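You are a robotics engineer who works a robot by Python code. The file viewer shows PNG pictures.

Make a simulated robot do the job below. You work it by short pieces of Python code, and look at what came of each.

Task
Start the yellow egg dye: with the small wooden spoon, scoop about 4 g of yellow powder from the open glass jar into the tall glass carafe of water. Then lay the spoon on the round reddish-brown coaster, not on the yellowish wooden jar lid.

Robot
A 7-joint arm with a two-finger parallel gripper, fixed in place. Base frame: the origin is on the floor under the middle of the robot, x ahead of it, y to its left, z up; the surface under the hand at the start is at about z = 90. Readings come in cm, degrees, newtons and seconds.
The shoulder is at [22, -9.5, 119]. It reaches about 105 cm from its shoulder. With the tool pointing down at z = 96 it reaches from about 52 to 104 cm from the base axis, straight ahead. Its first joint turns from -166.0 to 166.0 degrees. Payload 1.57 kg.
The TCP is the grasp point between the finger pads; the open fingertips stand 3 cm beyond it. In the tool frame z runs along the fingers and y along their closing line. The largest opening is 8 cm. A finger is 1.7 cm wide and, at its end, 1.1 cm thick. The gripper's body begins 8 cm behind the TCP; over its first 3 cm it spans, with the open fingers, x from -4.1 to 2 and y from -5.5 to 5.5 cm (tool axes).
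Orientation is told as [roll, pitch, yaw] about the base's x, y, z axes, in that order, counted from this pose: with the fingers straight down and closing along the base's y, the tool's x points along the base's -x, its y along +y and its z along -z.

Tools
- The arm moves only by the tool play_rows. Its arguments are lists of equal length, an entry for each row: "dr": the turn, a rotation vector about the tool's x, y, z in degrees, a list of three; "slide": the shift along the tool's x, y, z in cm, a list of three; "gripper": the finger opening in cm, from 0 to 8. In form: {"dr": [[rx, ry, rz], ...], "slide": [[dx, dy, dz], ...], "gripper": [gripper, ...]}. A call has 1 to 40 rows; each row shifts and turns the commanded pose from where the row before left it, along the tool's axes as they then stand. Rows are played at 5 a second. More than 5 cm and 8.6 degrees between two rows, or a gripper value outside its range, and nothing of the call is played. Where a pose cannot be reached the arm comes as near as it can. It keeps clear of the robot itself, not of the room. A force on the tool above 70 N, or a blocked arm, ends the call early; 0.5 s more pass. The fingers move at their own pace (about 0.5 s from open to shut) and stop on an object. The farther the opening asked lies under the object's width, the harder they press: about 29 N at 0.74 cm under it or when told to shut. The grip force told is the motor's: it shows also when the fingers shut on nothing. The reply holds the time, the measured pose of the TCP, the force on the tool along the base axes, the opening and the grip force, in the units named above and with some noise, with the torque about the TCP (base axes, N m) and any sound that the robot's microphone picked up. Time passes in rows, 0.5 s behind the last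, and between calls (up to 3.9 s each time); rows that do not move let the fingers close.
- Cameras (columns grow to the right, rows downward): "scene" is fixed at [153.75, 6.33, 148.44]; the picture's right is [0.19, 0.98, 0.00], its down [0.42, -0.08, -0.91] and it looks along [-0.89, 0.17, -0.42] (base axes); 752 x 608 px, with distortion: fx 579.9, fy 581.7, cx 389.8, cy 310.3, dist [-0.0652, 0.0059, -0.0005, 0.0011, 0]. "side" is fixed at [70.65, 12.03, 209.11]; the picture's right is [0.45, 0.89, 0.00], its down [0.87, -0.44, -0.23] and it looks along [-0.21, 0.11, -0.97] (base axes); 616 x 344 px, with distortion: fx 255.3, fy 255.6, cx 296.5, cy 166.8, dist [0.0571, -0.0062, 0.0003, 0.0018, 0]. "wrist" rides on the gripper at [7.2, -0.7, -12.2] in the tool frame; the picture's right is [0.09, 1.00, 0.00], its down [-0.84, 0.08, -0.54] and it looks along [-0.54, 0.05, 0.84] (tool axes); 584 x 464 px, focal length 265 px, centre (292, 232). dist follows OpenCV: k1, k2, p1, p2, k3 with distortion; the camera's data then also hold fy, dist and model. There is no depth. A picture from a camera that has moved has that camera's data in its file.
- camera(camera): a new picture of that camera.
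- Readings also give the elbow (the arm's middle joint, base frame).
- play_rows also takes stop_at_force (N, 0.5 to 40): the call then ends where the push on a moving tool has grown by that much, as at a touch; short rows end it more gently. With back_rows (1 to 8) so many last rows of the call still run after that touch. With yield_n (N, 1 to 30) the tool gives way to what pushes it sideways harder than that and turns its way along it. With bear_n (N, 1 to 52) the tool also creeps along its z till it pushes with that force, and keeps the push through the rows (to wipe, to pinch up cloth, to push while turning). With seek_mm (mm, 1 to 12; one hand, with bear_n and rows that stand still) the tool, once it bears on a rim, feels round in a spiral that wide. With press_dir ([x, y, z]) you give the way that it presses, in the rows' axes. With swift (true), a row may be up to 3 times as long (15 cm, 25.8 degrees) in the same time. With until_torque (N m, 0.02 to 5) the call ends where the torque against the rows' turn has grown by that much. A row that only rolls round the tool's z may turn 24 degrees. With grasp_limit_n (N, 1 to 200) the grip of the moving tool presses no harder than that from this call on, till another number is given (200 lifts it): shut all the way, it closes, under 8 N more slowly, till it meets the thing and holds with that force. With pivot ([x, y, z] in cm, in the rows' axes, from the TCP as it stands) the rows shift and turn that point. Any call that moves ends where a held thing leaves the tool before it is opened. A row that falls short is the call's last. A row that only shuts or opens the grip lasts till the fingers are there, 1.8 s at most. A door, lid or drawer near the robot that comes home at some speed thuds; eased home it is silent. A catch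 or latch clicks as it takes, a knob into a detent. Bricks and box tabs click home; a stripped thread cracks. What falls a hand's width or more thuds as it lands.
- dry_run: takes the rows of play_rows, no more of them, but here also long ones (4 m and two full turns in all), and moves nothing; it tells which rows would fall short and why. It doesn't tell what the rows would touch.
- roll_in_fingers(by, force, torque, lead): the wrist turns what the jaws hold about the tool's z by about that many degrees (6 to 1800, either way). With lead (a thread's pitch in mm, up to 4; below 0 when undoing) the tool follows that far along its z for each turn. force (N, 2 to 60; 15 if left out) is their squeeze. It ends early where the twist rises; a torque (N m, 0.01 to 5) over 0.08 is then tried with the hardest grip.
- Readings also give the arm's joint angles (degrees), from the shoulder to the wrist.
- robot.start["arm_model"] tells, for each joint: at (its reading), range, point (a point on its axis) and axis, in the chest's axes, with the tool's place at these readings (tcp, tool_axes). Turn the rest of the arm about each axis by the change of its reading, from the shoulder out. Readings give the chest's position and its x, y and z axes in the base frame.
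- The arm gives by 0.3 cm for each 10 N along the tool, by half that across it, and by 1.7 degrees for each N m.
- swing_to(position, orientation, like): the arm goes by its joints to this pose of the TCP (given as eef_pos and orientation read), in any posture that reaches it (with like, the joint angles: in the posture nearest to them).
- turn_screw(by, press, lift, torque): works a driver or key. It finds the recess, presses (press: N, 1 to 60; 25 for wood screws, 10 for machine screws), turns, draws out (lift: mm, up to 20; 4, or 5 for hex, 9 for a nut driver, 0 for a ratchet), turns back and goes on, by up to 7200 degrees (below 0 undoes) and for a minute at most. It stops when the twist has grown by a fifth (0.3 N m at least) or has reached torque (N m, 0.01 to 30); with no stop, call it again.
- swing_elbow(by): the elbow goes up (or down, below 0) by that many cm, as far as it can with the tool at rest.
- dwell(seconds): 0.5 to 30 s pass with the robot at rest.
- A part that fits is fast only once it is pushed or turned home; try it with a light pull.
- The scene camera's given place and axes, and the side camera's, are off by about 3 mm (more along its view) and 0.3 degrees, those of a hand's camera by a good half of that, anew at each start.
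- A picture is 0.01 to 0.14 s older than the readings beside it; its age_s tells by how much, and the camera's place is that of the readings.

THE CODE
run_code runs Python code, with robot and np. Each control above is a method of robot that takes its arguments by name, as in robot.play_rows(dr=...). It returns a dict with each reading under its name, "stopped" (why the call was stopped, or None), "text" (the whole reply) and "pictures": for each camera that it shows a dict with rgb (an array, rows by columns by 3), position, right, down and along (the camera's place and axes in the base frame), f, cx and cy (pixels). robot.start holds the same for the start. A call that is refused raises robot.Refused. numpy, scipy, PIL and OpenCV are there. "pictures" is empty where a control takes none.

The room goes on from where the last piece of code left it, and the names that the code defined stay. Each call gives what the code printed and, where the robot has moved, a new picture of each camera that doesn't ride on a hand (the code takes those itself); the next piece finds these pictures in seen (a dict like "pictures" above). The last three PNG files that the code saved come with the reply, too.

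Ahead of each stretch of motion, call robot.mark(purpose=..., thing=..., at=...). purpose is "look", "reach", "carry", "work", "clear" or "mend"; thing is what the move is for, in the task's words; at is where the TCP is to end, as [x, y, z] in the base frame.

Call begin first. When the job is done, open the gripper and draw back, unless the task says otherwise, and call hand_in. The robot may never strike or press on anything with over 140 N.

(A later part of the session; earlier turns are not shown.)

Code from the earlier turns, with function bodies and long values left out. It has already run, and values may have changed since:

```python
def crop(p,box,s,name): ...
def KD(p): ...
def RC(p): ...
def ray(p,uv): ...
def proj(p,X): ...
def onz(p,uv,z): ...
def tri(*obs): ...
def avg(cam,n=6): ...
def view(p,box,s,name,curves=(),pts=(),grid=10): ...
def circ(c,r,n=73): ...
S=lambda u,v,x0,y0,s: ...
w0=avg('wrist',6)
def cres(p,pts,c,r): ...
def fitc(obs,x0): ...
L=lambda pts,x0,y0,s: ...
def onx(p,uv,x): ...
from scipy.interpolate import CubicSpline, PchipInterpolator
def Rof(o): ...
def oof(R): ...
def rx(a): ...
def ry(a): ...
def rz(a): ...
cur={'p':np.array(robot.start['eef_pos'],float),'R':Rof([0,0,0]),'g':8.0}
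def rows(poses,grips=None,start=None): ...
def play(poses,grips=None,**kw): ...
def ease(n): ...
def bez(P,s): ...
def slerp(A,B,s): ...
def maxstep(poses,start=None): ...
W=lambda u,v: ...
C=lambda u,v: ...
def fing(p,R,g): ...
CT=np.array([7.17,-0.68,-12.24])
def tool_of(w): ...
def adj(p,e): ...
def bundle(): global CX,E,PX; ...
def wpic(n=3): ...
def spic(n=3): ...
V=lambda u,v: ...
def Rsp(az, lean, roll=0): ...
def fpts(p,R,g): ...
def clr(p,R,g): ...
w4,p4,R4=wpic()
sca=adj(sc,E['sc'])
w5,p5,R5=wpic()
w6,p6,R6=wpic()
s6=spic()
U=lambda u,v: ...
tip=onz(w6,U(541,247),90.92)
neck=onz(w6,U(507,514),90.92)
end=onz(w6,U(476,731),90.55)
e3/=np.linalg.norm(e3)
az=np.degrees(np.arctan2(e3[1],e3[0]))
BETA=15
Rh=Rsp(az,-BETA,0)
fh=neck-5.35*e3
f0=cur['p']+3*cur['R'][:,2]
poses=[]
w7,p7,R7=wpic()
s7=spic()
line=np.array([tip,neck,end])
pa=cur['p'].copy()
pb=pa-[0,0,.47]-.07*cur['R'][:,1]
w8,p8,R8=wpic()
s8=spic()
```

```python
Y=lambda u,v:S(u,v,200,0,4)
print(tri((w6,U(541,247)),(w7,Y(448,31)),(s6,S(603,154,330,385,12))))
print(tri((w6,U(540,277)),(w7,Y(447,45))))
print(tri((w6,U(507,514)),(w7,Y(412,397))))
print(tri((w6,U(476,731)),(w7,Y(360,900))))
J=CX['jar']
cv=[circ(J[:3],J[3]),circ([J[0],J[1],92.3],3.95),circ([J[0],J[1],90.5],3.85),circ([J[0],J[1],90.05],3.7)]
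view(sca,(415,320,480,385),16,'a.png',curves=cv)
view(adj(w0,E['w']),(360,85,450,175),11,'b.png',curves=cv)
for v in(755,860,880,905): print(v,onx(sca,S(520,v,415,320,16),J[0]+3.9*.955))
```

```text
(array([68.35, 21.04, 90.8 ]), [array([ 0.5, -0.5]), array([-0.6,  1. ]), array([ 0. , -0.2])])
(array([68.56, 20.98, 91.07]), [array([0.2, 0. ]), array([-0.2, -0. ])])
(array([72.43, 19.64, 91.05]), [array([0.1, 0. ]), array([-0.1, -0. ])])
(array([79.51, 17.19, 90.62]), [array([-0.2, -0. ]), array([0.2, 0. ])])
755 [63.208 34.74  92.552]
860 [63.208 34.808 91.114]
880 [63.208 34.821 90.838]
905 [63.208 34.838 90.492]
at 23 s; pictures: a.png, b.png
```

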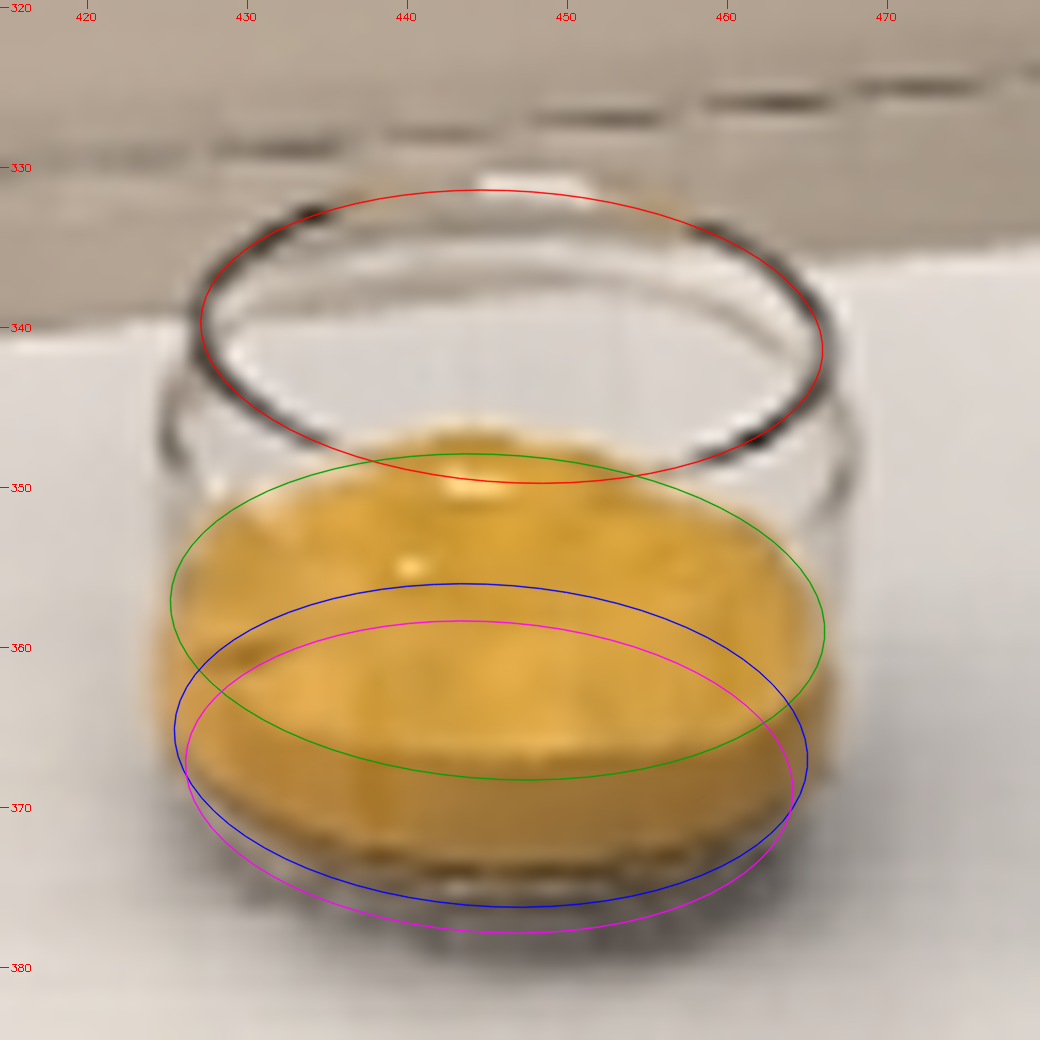

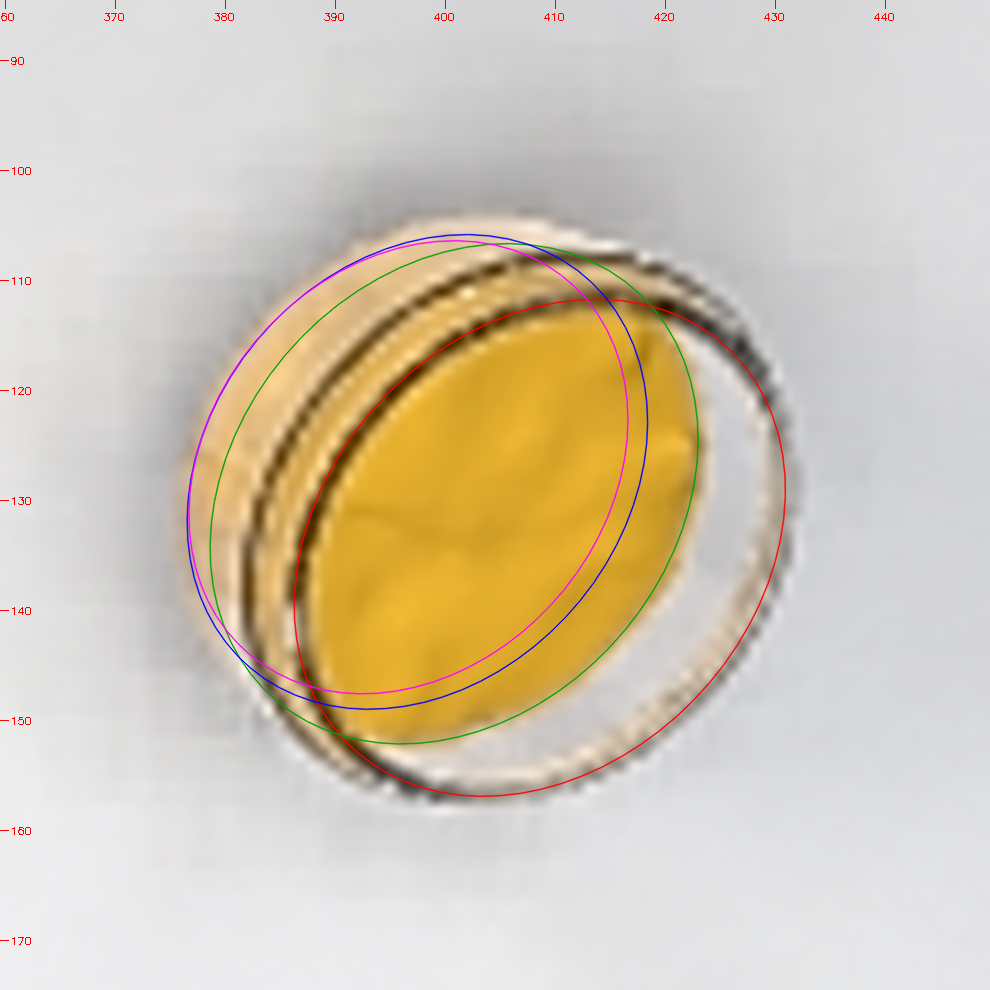

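```python
tip=onz(w8,Y(455,10),91.05); neck=onz(w8,Y(424,390),91.05); end=onz(w8,Y(368,907),90.6); print(tip,neck,end)
e4=tip-end;e4[2]=0;e4/=np.linalg.norm(e4); az=np.degrees(np.arctan2(e4[1],e4[0]))
SP=R8.T@(tip-p8); SR=R8.T@rz(az); print(SP,SR,az)
def sp_pose(t,az,tilt,roll=0,at=(0,0,0)):
    Q=rz(az)@ry(tilt)@rx(roll); R=Q@SR.T; return np.array(t,float)-Q@np.array(at,float)-R@SP,R
def sp_of(p,R): return p+R@SP,R@SR
t_=np.linspace(0,2*np.pi,49)
RIM=np.c_[-2.17+2.17*np.cos(t_),1.36*np.sin(t_),0*t_]
KEEL=np.r_[np.c_[-2.17+2.17*np.cos(t_[:21]),0*t_[:21],-1.0*np.sin(t_[:21])],[[-4.4,0,-.55],[-11.8,0,-1.0],[-11.8,0,-.45],[-4.3,0,0]]]
def spc(p,R):
    t,Q=sp_of(p,R); return [t+RIM@Q.T,t+KEEL@Q.T]
AZ=135; D=np.array([np.cos(np.radians(AZ)),np.sin(np.radians(AZ)),0]); JC=np.array([J[0],J[1],0])
t0,_=sp_of(cur['p'],cur['R']); t1=JC-1.3*D+[0,0,98.0]
pe,Re=sp_pose(t1,AZ,62)
poses=[]
for s in ease(20):
    u=np.clip((s-.03)/.97,0,1); R=slerp(cur['R'],Re,u); t=bez([t0,t0+[0,0,10],t1+[0,0,4]-1.5*D,t1],s); poses.append((t-R@SP,R))
print(maxstep(poses),np.array([sp_of(*q)[0] for q in poses]))
print(robot.dry_run(**rows(poses))['text'])
print('wrist',pe-22.5*Re[:,2],'cam',pe+Re@CT)
```

```text
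[68.531 20.883 91.05 ] [72.6   19.574 91.05 ] [79.712 17.082 90.6  ]
[ 9.717 -0.045  4.83 ] [[ 0.966 -0.004  0.257]
 [-0.005 -1.     0.003]
 [ 0.257 -0.004 -0.966]] 161.22112637823142
(np.float64(2.54), np.float64(5.4), 20) [[ 68.273  20.941  91.331]
 [ 68.262  20.961  91.866]
 [ 68.216  21.047  92.702]
 [ 68.099  21.263  93.766]
 [ 67.875  21.674  94.966]
 [ 67.516  22.333  96.203]
 [ 67.007  23.265  97.38 ]
 [ 66.353  24.455  98.414]
 [ 65.582  25.852  99.241]
 [ 64.736  27.371  99.824]
 [ 63.871  28.91  100.149]
 [ 63.043  30.363 100.231]
 [ 62.302  31.641 100.104]
 [ 61.681  32.683  99.817]
 [ 61.199  33.466  99.432]
 [ 60.853  34.     99.009]
 [ 60.625  34.326  98.61 ]
 [ 60.491  34.5    98.285]
 [ 60.423  34.577  98.073]
 [ 60.403  34.598  98.   ]]
every row is in reach
wrist [ 50.84   44.001 123.72 ] cam [ 52.277  41.708 111.48 ]
at 23 s; pictures: scene, side
```

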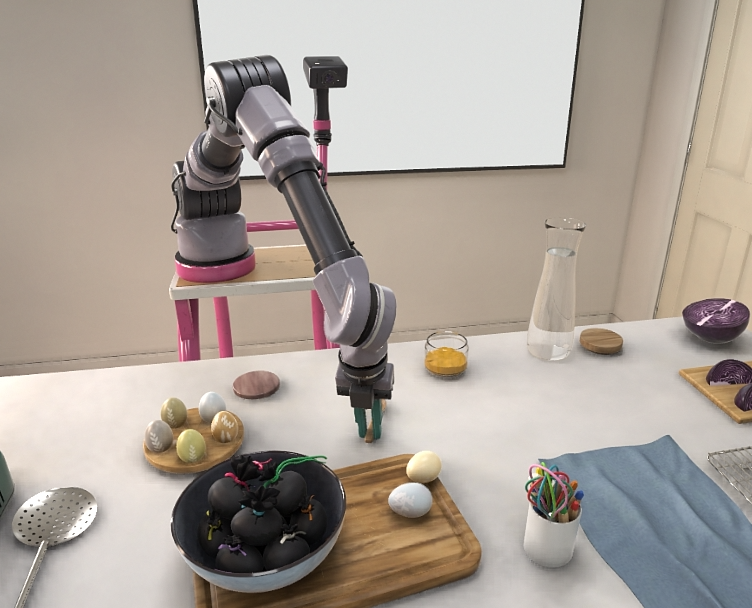

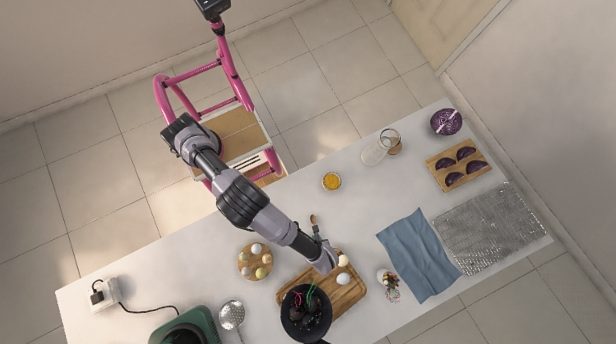

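```python
robot.mark(purpose='carry',thing='small wooden spoon to the open glass jar',at=pe.round(1).tolist())
r=play(poses)
w9,p9,R9=wpic(); s9=spic()
view(w9,(0,0,584,464),2,'a.png',curves=spc(p9,R9)+[circ(J[:3],J[3])],grid=50)
view(s9,(400,255,490,385),8,'b.png',curves=spc(p9,R9))
view(s9,(410,270,470,340),15,'c.png')
```

```text
clock: 28.3
eef_pos: [62.59, 32.36, 108.29]
orientation: [0.9, -47.0, -45.7]
contact_force: [0.0, -0.3, -0.4]
moment: [-0.05, 0.03, 0.03]
opening: 1.15
grip_force: 28.9
joint angles: [-83.1, 44.9, -31.3, 96.3, -47.5, 68.3, 102.9]
elbow: [28.05, 23.38, 147.43]
joints allow a turn about the tool's z of: [160.0, -280.0]
chest position: [22.08, 0.14, 118.94]
chest axes: [[1.0, 0.0, -0.0008], [0.0, 1.0, -0.0007], [0.0008, 0.0007, 1.0]]
cmd [ 62.564  32.411 108.407] [  0.515 -47.109 -45.375]
tool [ 62.803  32.468 108.302] [  1.022 -47.066 -45.964]
at 28 s; pictures: scene, side, a.png, b.png, c.png
```

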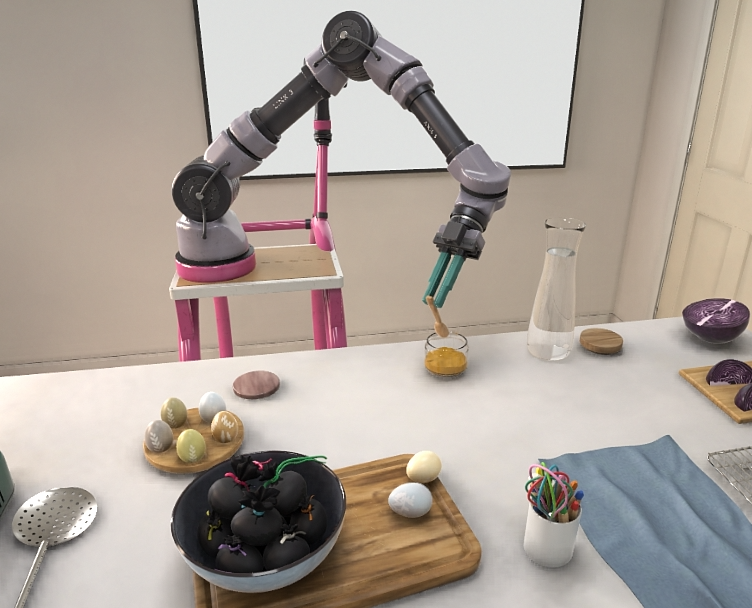

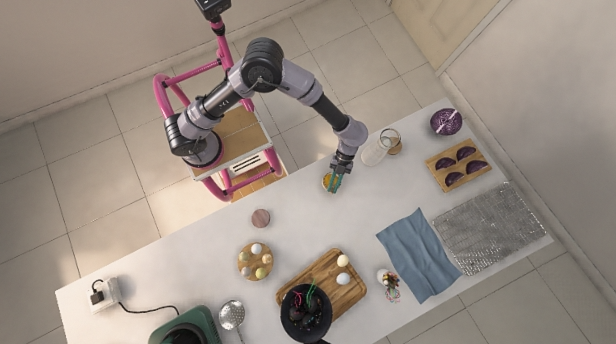

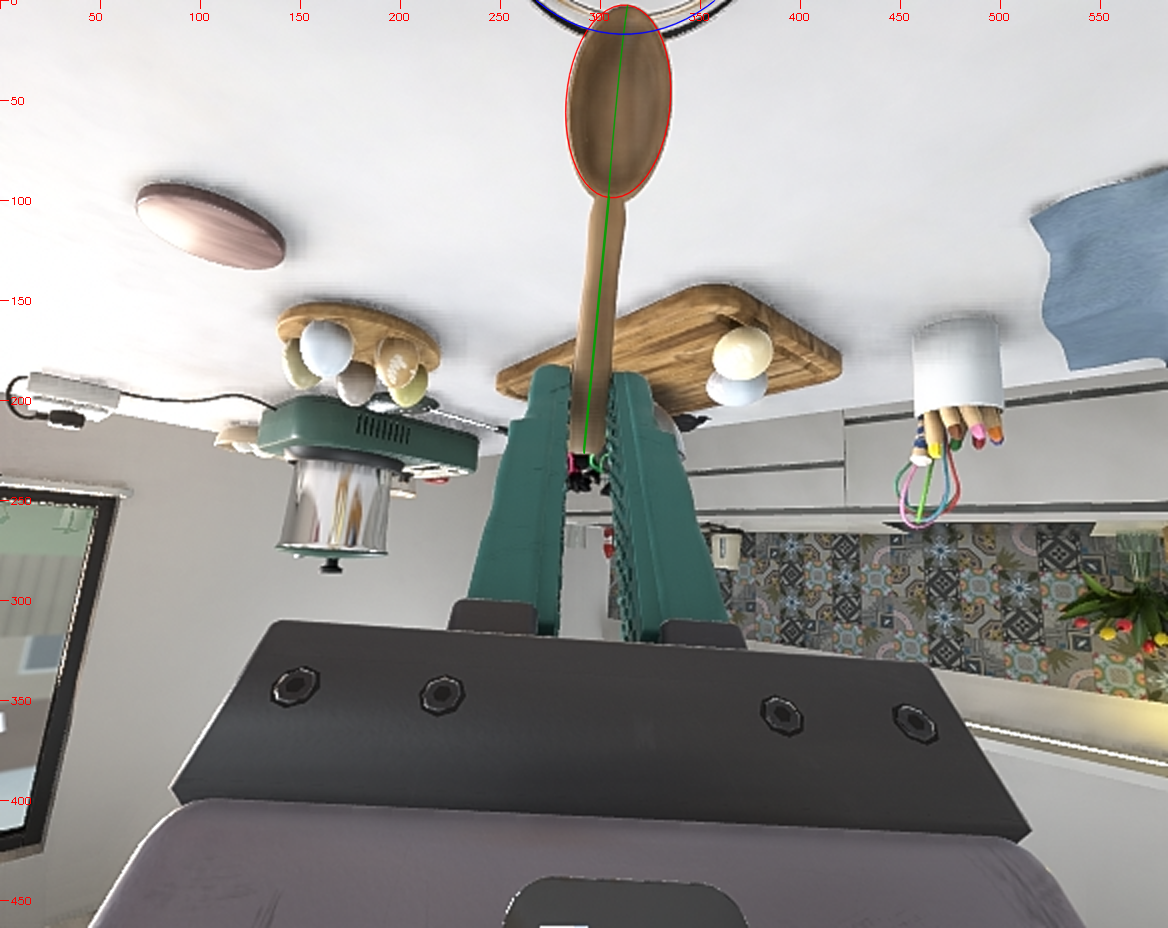

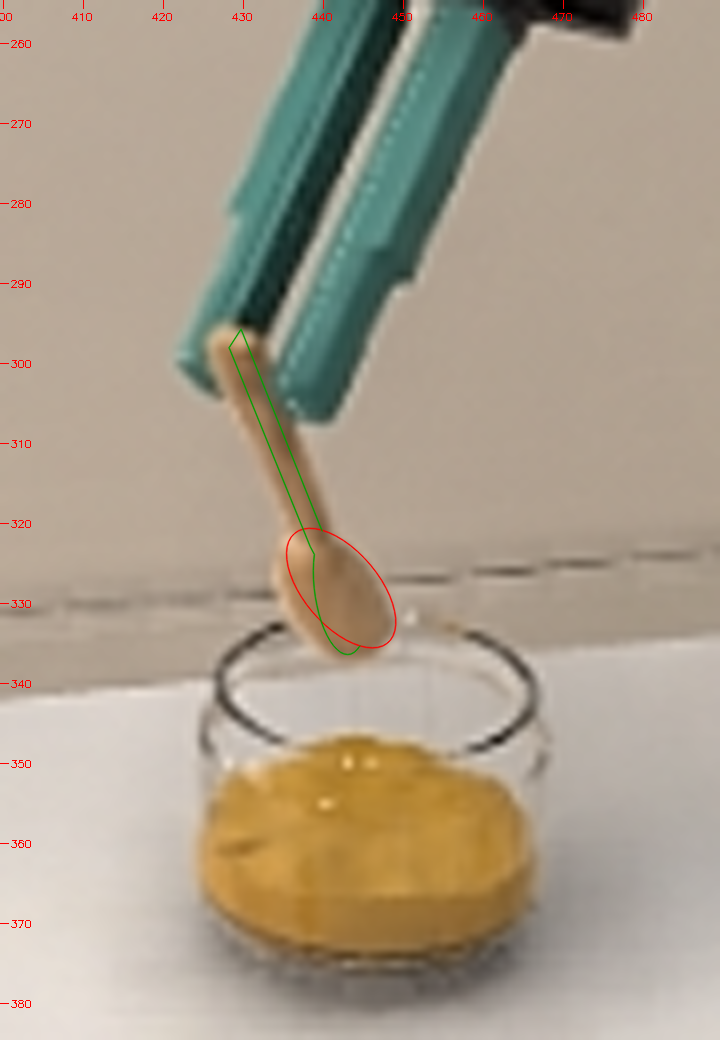

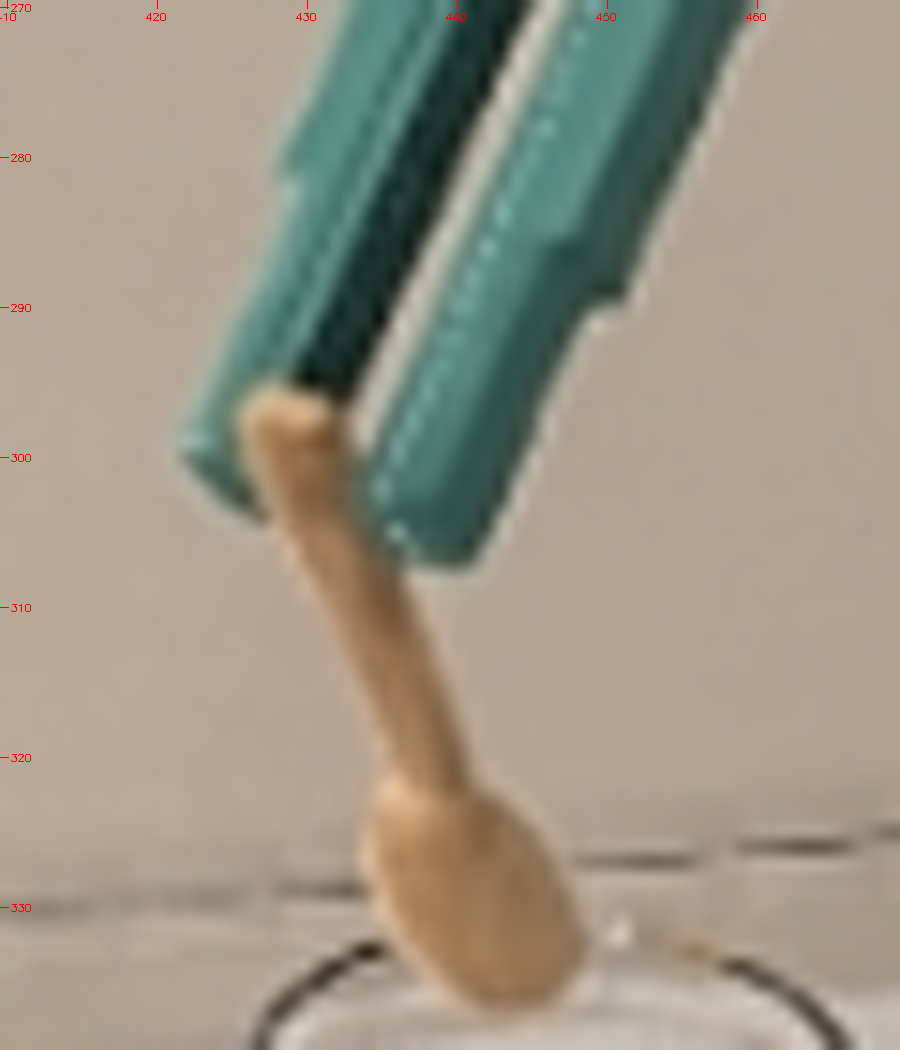

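```python
UND=np.r_[np.c_[-2.17+2.17*np.cos(t_[:21]),-1.15*np.sin(t_[:21])],np.c_[np.linspace(-4.4,-11.8,60),np.linspace(-.65,-1.1,60)]]
def rimclr(x,z,th):
    c,s=np.cos(np.radians(th)),np.sin(np.radians(th))
    P=np.c_[x+UND[:,0]*c+UND[:,1]*s, z-UND[:,0]*s+UND[:,1]*c]
    out=[]
    for q in(np.array([-3.55,96.25]),np.array([-3.85,96.25])):
        dd=np.linalg.norm(P-q,axis=1); i=dd.argmin(); out.append(dd[i]*np.sign((P[i]-q)@[s,c]))
    return min(out),P[:,1].min()
def mintilt(x,z,m=.28):
    for th in np.arange(80,-.1,-.25):
        if rimclr(x,z,th)[0]<m: return th+.25
    return 0.
def path2(K,n):
    K=np.array(K,float); f=PchipInterpolator(K[:,0],K[:,1:]); return f(np.arange(1,n+1))
for x,z in[(-.6,92.5),(0,91.3),(.2,91.2),(1.5,91.2),(2.7,91.3),(3.2,91.9),(3.25,92.7),(3.15,94),(2.9,95.5),(2.7,97),(2.5,98)]: print(x,z,mintilt(x,z))
A=path2([(0,-1.3,98,62),(1,-1.29,97.7,62.1),(6,-.7,92.8,64),(9,.05,91.35,64.5),(14,1.5,91.25,54)],14)
print(np.c_[A,[rimclr(*a) for a in A]])
jp=lambda x,z,th,y=0:sp_pose(JC+x*D+y*np.cross([0,0,1],D)+[0,0,z],AZ,th)
poses=[jp(*a) for a in A]; print(maxstep(poses))
assert min(rimclr(*a)[0] for a in A)>.2
robot.mark(purpose='work',thing='scoop yellow powder from the open glass jar',at=jp(2.5,98.2,0)[0].round(1).tolist())
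r=play(poses)
w10,p10,R10=wpic(); s10=spic()
def spinfo(p,R):
    t,Q=sp_of(p,R); x=(t-JC)@D; th=-np.degrees(np.arcsin(Q[2,0])); print('tip',t,'x',x,'y',(t-JC)@np.cross([0,0,1],D),'tilt',th,rimclr(x,t[2],th))
spinfo(p10,R10)
view(w10,(190,0,430,240),4,'a.png',curves=spc(p10,R10)[:1]+[circ(J[:3],J[3])],grid=50)
view(s10,(400,295,490,385),11,'b.png',curves=spc(p10,R10))
```

```text
-0.6 92.5 63.25
0 91.3 64.25
0.2 91.2 63.0
1.5 91.2 54.0
2.7 91.3 46.75
3.2 91.9 41.0
3.25 92.7 36.0
3.15 94 27.5
2.9 95.5 16.0
2.7 97 2.75
2.5 98 0.0
[[-1.29  97.7   62.1    2.051 97.626]
 [-1.245 97.028 62.351  1.562 96.956]
 [-1.15  95.982 62.762  0.94  95.911]
 [-1.019 94.781 63.237  0.458 94.713]
 [-0.865 93.647 63.681  0.342 93.581]
 [-0.7   92.8   64.     0.402 92.736]
 [-0.491 92.154 64.229  0.285 92.091]
 [-0.226 91.605 64.42   0.267 91.543]
 [ 0.05  91.35  64.5    0.395 91.289]
 [ 0.321 91.313 63.971  0.556 91.249]
 [ 0.601 91.285 62.492  0.623 91.213]
 [ 0.891 91.265 60.228  0.6   91.182]
 [ 1.19  91.254 57.343  0.5   91.155]
 [ 1.5   91.25  54.     0.337 91.125]]
(np.float64(1.2), np.float64(3.34), 14)
clock: 31.5
eef_pos: [61.79, 33.46, 101.03]
orientation: [0.7, -39.1, -45.7]
contact_force: [0.6, 0.4, 1.1]
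moment: [-0.02, 0.01, 0.04]
opening: 1.15
grip_force: 29.4
joint angles: [-78.5, 48.3, -25.6, 97.1, -40.7, 59.1, 107.1]
elbow: [30.63, 24.4, 145.06]
joints allow a turn about the tool's z of: [160.0, -290.0]
chest position: [22.07, 0.14, 118.94]
chest axes: [[1.0, 0.0002, -0.0008], [-0.0002, 1.0, -0.0006], [0.0008, 0.0006, 1.0]]
cmd [ 61.587  33.388 101.128] [  0.448 -39.11  -45.329]
tool [ 61.745  33.358 101.002] [  0.646 -39.24  -45.822]
tip [58.637 36.572 91.114] x 1.3441337902194685 y -0.1463283567849704 tilt 54.1315456640122 (np.float64(0.1468916523806373), np.float64(90.99046598825115))
at 35 s; pictures: scene, side, a.png, b.png
```

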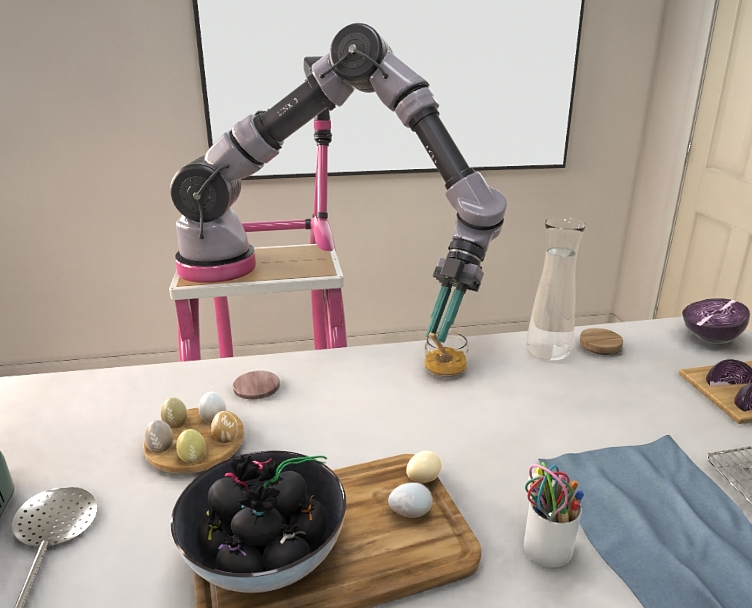

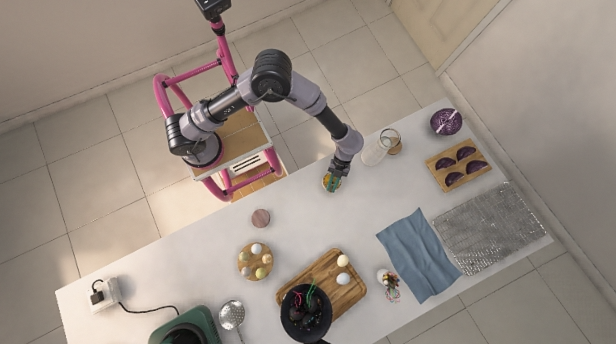

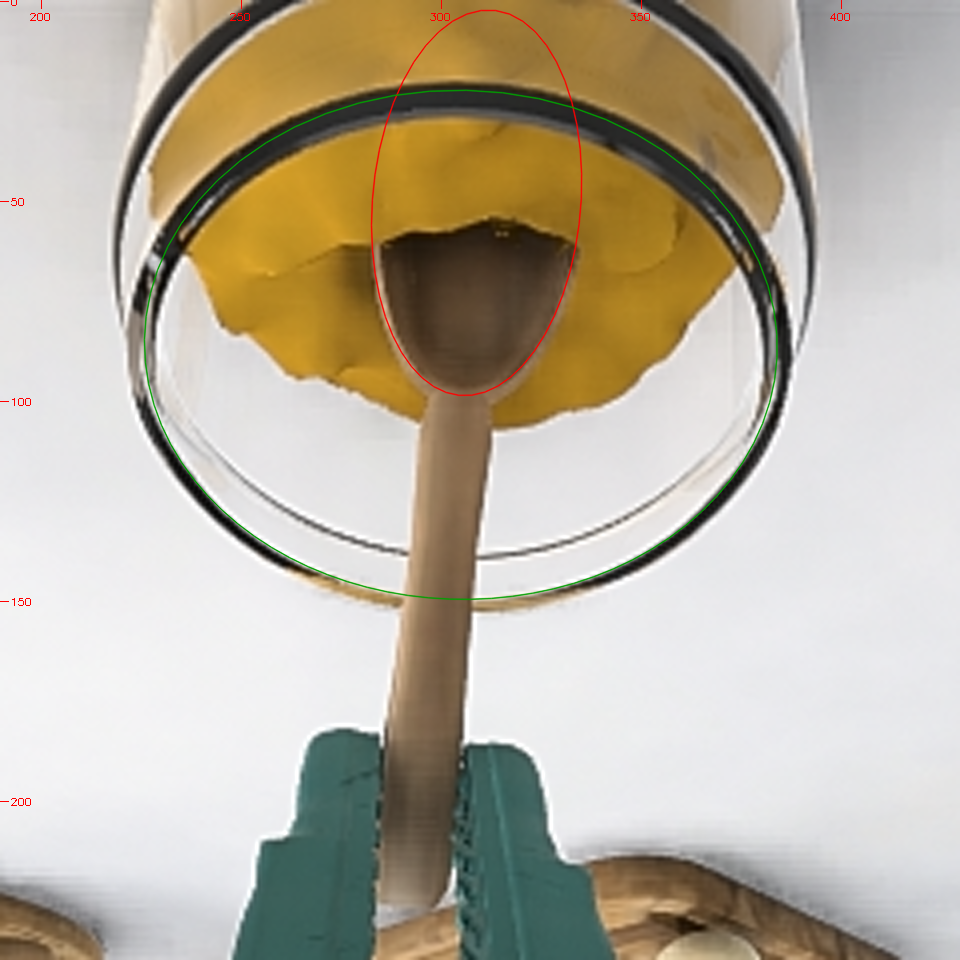

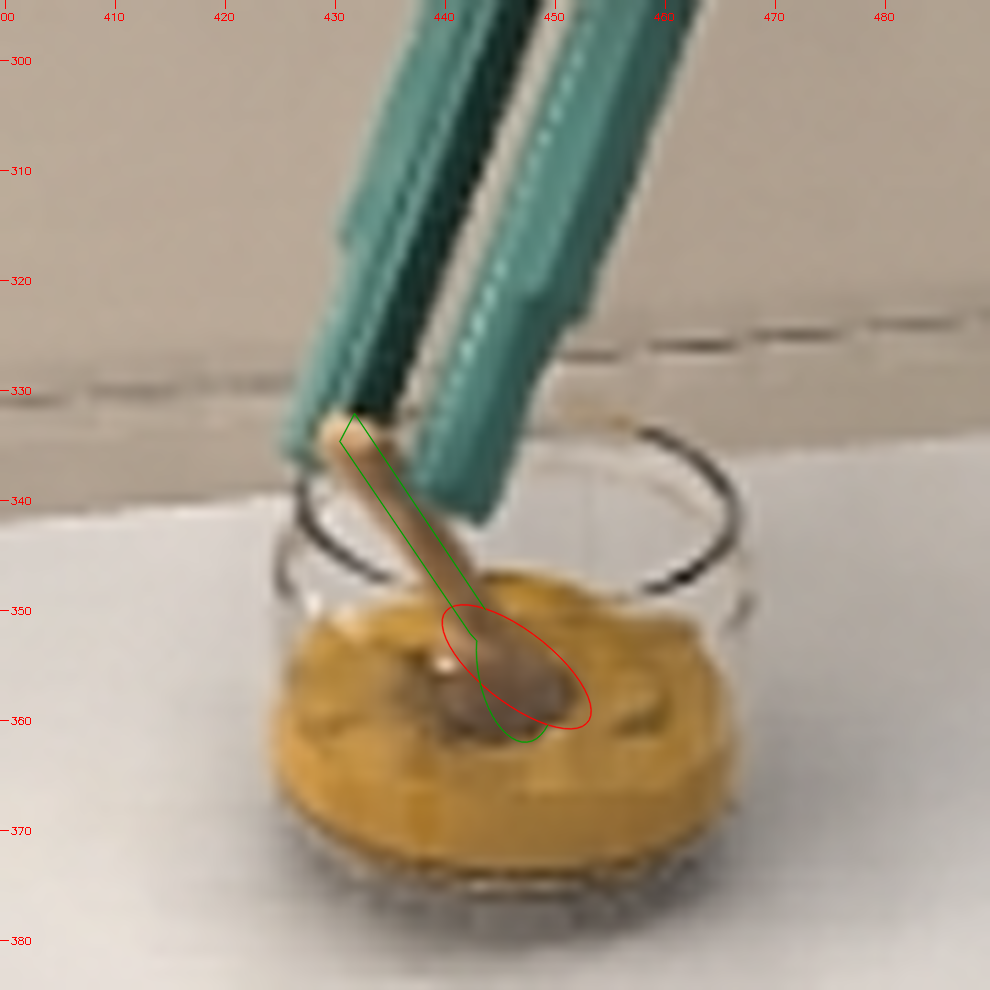

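```python
B=path2([(0,1.5,91.25,54),(4,2.8,91.3,46.8),(7,3.35,91.9,40.8),(9,3.4,92.7,35.7),(12,3.3,94,27.6),(15,3.0,95.5,16.8),(18,2.75,97,5.5),(20,2.55,98.0,.7),(21,2.5,98.2,0)],21)
print(np.c_[B,[rimclr(*a) for a in B]])
poses=[jp(*a) for a in B]; print(maxstep(poses))
assert min(rimclr(*a)[0] for a in B)>.2
r=play(poses+[poses[-1]]*2)
w11,p11,R11=wpic(); s11=spic(5)
spinfo(p11,R11)
view(w11,(210,0,410,160),5,'a.png',curves=spc(p11,R11)[:1],grid=50)
view(s11,(400,295,490,385),11,'b.png',curves=spc(p11,R11))
view(s11,(415,300,475,350),18,'c.png')
```

```text
[[ 1.888 91.253 52.283  0.42  91.115]
 [ 2.237 91.263 50.507  0.454 91.11 ]
 [ 2.543 91.278 48.677  0.438 91.112]
 [ 2.8   91.3   46.8    0.378 91.118]
 [ 3.036 91.406 44.902  0.348 91.204]
 [ 3.24  91.629 42.938  0.366 91.406]
 [ 3.35  91.9   40.8    0.346 91.655]
 [ 3.385 92.264 38.339  0.313 91.994]
 [ 3.4   92.7   35.7    0.325 92.393]
 [ 3.385 93.118 33.122  0.326 92.777]
 [ 3.348 93.549 30.49   0.348 93.171]
 [ 3.3   94.    27.6    0.365 93.574]
 [ 3.22  94.484 24.247  0.368 94.001]
 [ 3.107 94.992 20.55   0.372 94.436]
 [ 3.    95.5   16.8    0.398 94.86 ]
 [ 2.915 96.    12.876  0.428 95.263]
 [ 2.835 96.5    8.896  0.47  95.651]
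 [ 2.75  97.     5.5    0.592 96.046]
 [ 2.643 97.557  2.633  0.831 96.505]
 [ 2.55  98.     0.7    1.056 96.877]
 [ 2.5   98.2    0.     1.179 97.05 ]]
(np.float64(0.51), np.float64(3.98), 21)
clock: 43.7
eef_pos: [65.28, 29.72, 100.31]
orientation: [0.5, 14.8, -45.4]
contact_force: [-0.2, 0.3, 0.1]
mean force: [-0.25, 0.27, 0.17]
moment: [0.01, 0.02, 0.01]
opening: 1.15
grip_force: 29.2
joint angles: [-27.9, 40.8, 12.1, 100.7, -2.1, 47.7, 62.2]
elbow: [49.35, 6.04, 149.4]
joints allow a turn about the tool's z of: [210.0, -280.0]
chest position: [22.1, 0.08, 118.94]
chest axes: [[1.0, -0.0001, -0.001], [0.0001, 1.0, -0.0002], [0.001, 0.0002, 1.0]]
cmd [ 65.221  29.754 100.371] [  0.172  14.89  -45.264]
tool [ 65.378  29.771 100.269] [  0.479  14.671 -45.505]
tip [57.929 37.346 98.058] x 2.3919280826933966 y -0.19348916882525488 tilt 0.22042812985803284 (np.float64(1.0683015872412327), np.float64(96.91605541102669))
at 44 s; pictures: scene, side, a.png, b.png, c.png
```

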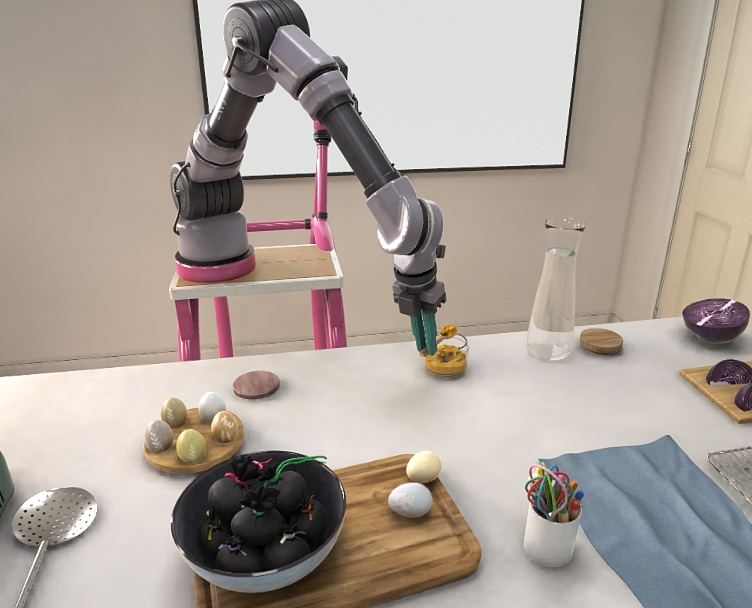

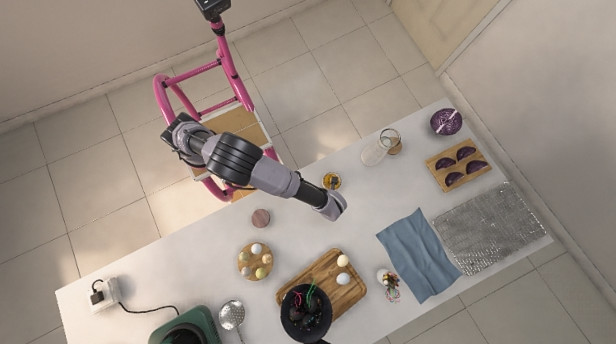

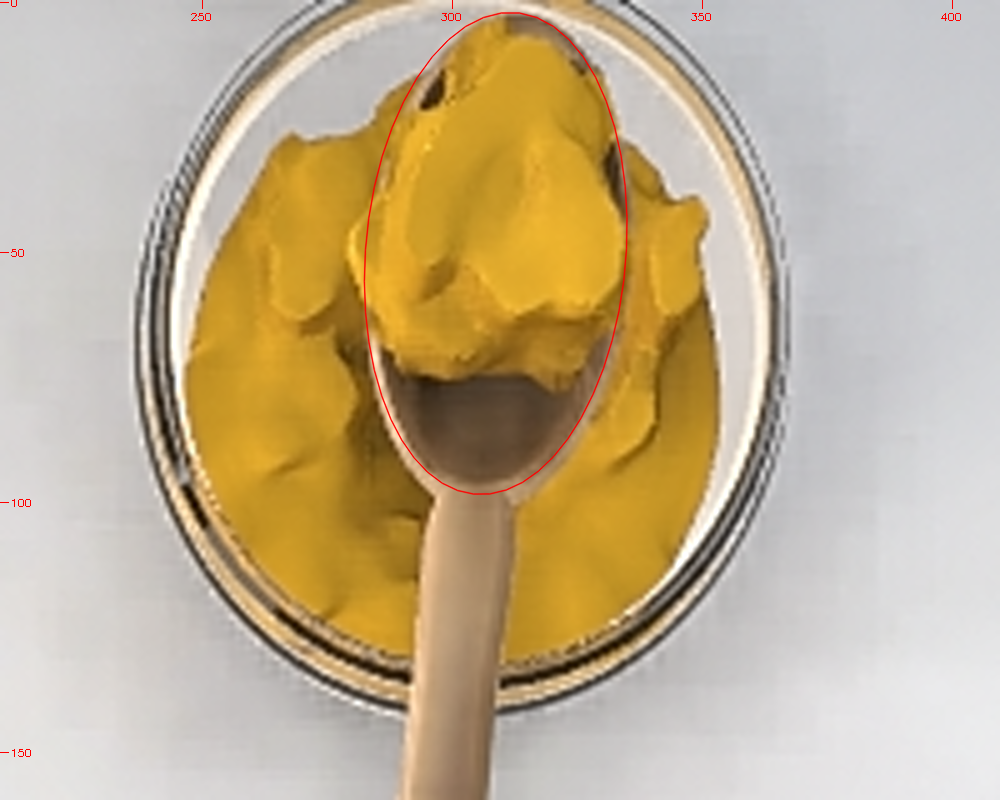

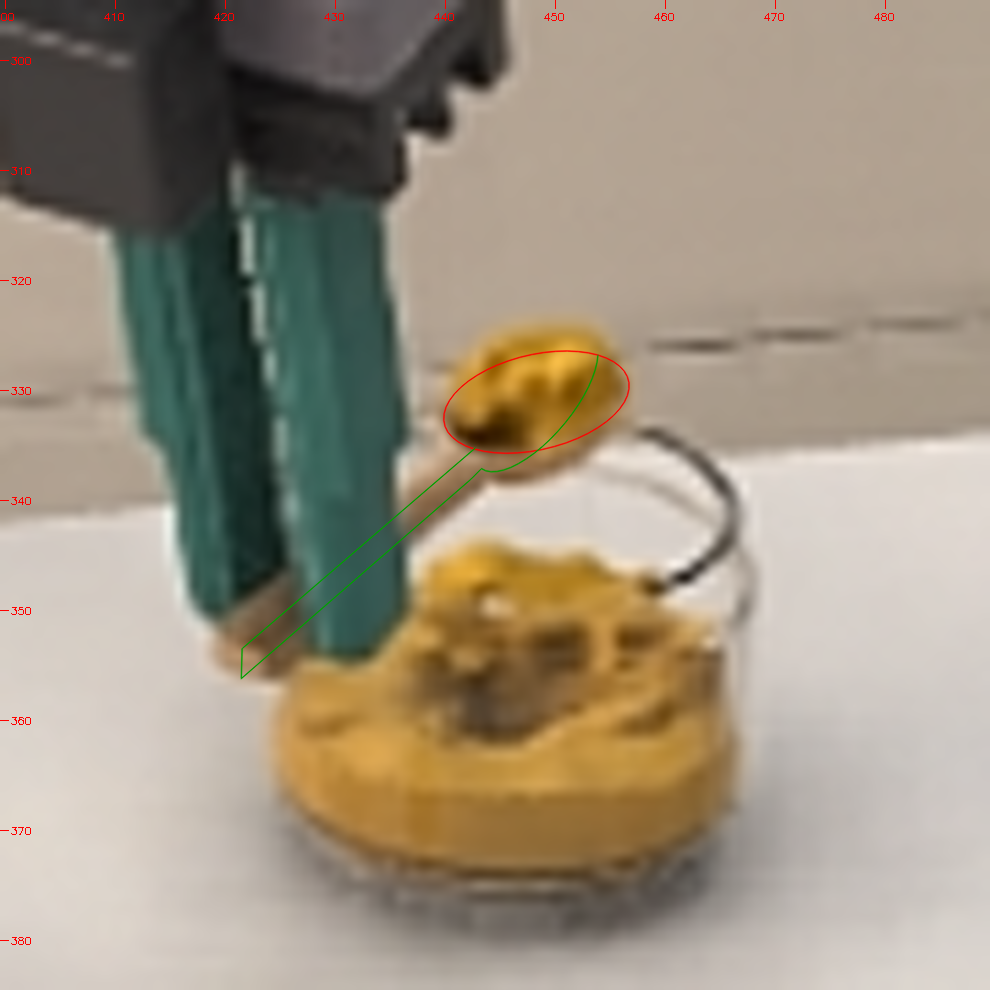

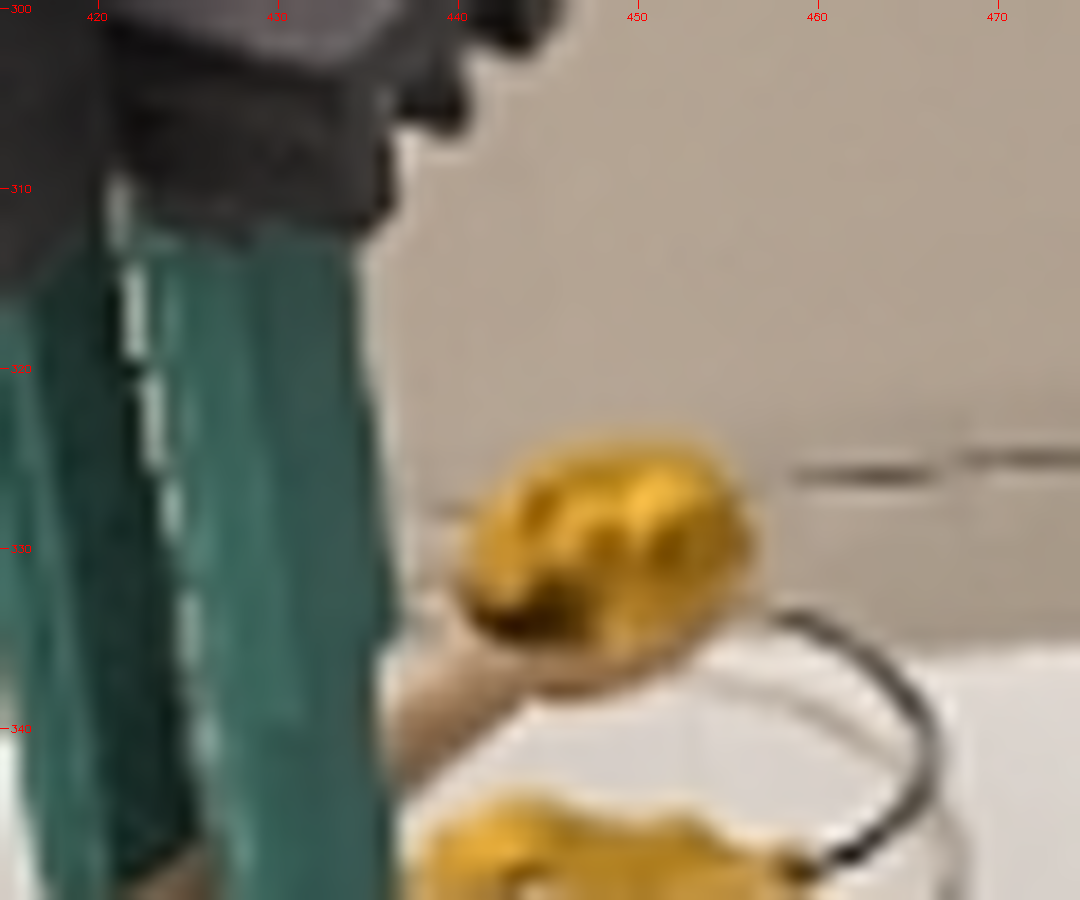

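```python
CA=CX['car']; AT=(-1.8,0,0); AZC=105
def load_pt(p,R):
    t,Q=sp_of(p,R); return t+Q@np.array(AT)
def mj(n):
    t=np.arange(1,n+1)/n; return t-np.sin(2*np.pi*t)/(2*np.pi)*0.9
def carry_up(az0):
    c0=load_pt(cur['p'],cur['R']); c1=np.array([CA[0]+.2,CA[1],120.0])
    return [sp_pose(bez([c0,c0+[0,1,14],[58.5,42,123],[57.8,52,122],c1],s),az0+(AZC-az0)*s,0,0,AT) for s in mj(26)]
poses=carry_up(AZ); print(maxstep(poses)); print(np.array([sp_of(*q)[0] for q in poses]))
lf=np.array([np.cos(np.radians(AZC+90)),np.sin(np.radians(AZC+90)),0])
c1=load_pt(*poses[-1]); c2=np.array([CA[0],CA[1],118.7])-.6*lf
dump=[sp_pose(bez([c1,c2],min(1,s*2.5)),AZC,12*min(1,s*2.5),-125*s,AT) for s in np.linspace(0,1,13)[1:]]
print(robot.dry_run(**rows(poses+dump))['text'])
print(np.array([p-22.5*R[:,2] for p,R in dump]))
```

```text
(np.float64(2.65), np.float64(2.18), 26)
[[ 57.719  37.305  98.434]
 [ 57.722  37.336  98.778]
 [ 57.728  37.39   99.334]
 [ 57.736  37.484 100.187]
 [ 57.745  37.639 101.397]
 [ 57.754  37.887 102.987]
 [ 57.758  38.267 104.939]
 [ 57.754  38.826 107.188]
 [ 57.737  39.61  109.626]
 [ 57.703  40.659 112.109]
 [ 57.651  41.994 114.479]
 [ 57.579  43.606 116.585]
 [ 57.49   45.453 118.312]
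 [ 57.388  47.461 119.6  ]
 [ 57.278  49.529 120.445]
 [ 57.166  51.553 120.901]
 [ 57.058  53.431 121.052]
 [ 56.959  55.09  121.   ]
 [ 56.872  56.483 120.836]
 [ 56.8    57.597 120.633]
 [ 56.743  58.443 120.438]
 [ 56.7    59.052 120.278]
 [ 56.671  59.463 120.16 ]
 [ 56.652  59.724 120.082]
 [ 56.64   59.881 120.033]
 [ 56.632  59.987 120.   ]]
every row is in reach
[[ 56.406  44.021 143.845]
 [ 52.203  43.901 142.958]
 [ 48.319  43.685 141.307]
 [ 44.901  43.324 138.974]
 [ 42.1    42.629 136.026]
 [ 40.048  41.29  132.441]
 [ 38.692  40.061 128.504]
 [ 38.077  38.981 124.344]
 [ 38.224  38.086 120.098]
 [ 39.127  37.405 115.906]
 [ 40.757  36.962 111.906]
 [ 43.061  36.77  108.23 ]]
at 44 s; pictures: scene, side
```

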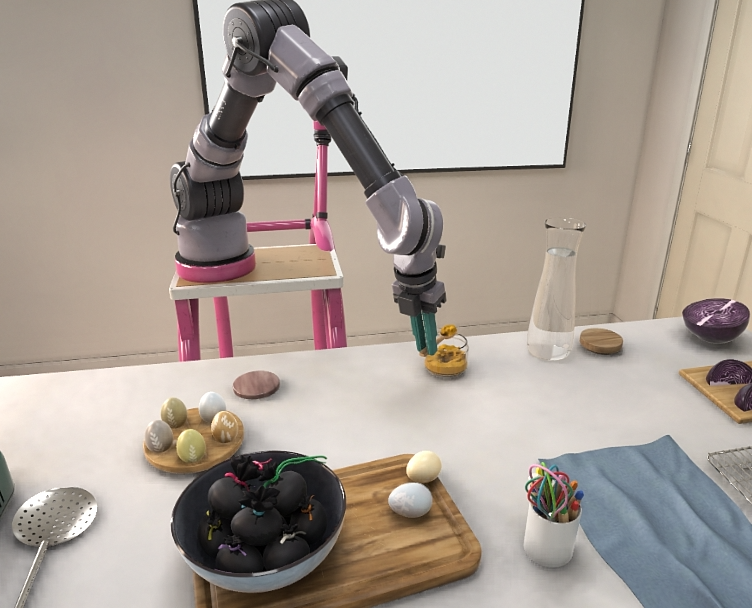

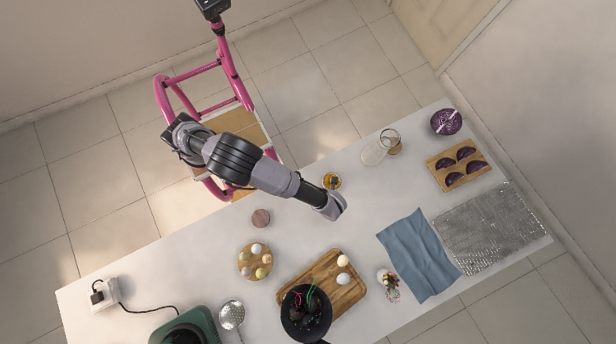

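```python
robot.mark(purpose='carry',thing='spoonful of yellow powder to the tall glass carafe',at=poses[-1][0].round(1).tolist())
r=play(poses)
w12,p12,R12=wpic(4); s12=spic(8)
view(w12,(210,0,410,160),5,'a.png',curves=spc(p12,R12)[:1]+[circ(CA[:3],CA[3])],grid=50)
view(s12,(510,175,600,265),11,'b.png',curves=spc(p12,R12))
view(s12,(545,192,590,222),24,'c.png')
```

```text
clock: 49.1
eef_pos: [59.5, 49.45, 122.3]
orientation: [0.3, 15.0, -75.0]
contact_force: [-1.3, 0.5, -0.4]
moment: [-0.02, -0.01, -0.02]
opening: 1.15
grip_force: 29.1
joint angles: [-50.5, 34.8, 5.7, 73.8, -11.2, 72.7, 106.3]
elbow: [39.68, 12.5, 152.4]
joints allow a turn about the tool's z of: [150.0, -300.0]
chest position: [22.09, 0.13, 118.94]
chest axes: [[1.0, 0.0, -0.0009], [0.0, 1.0, -0.0006], [0.0009, 0.0006, 1.0]]
cmd [ 59.366  49.712 122.171] [  0.172  14.89  -75.264]
tool [ 59.579  49.584 122.158] [  0.445  14.832 -75.214]
at 49 s; pictures: scene, side, a.png, b.png, c.png
```

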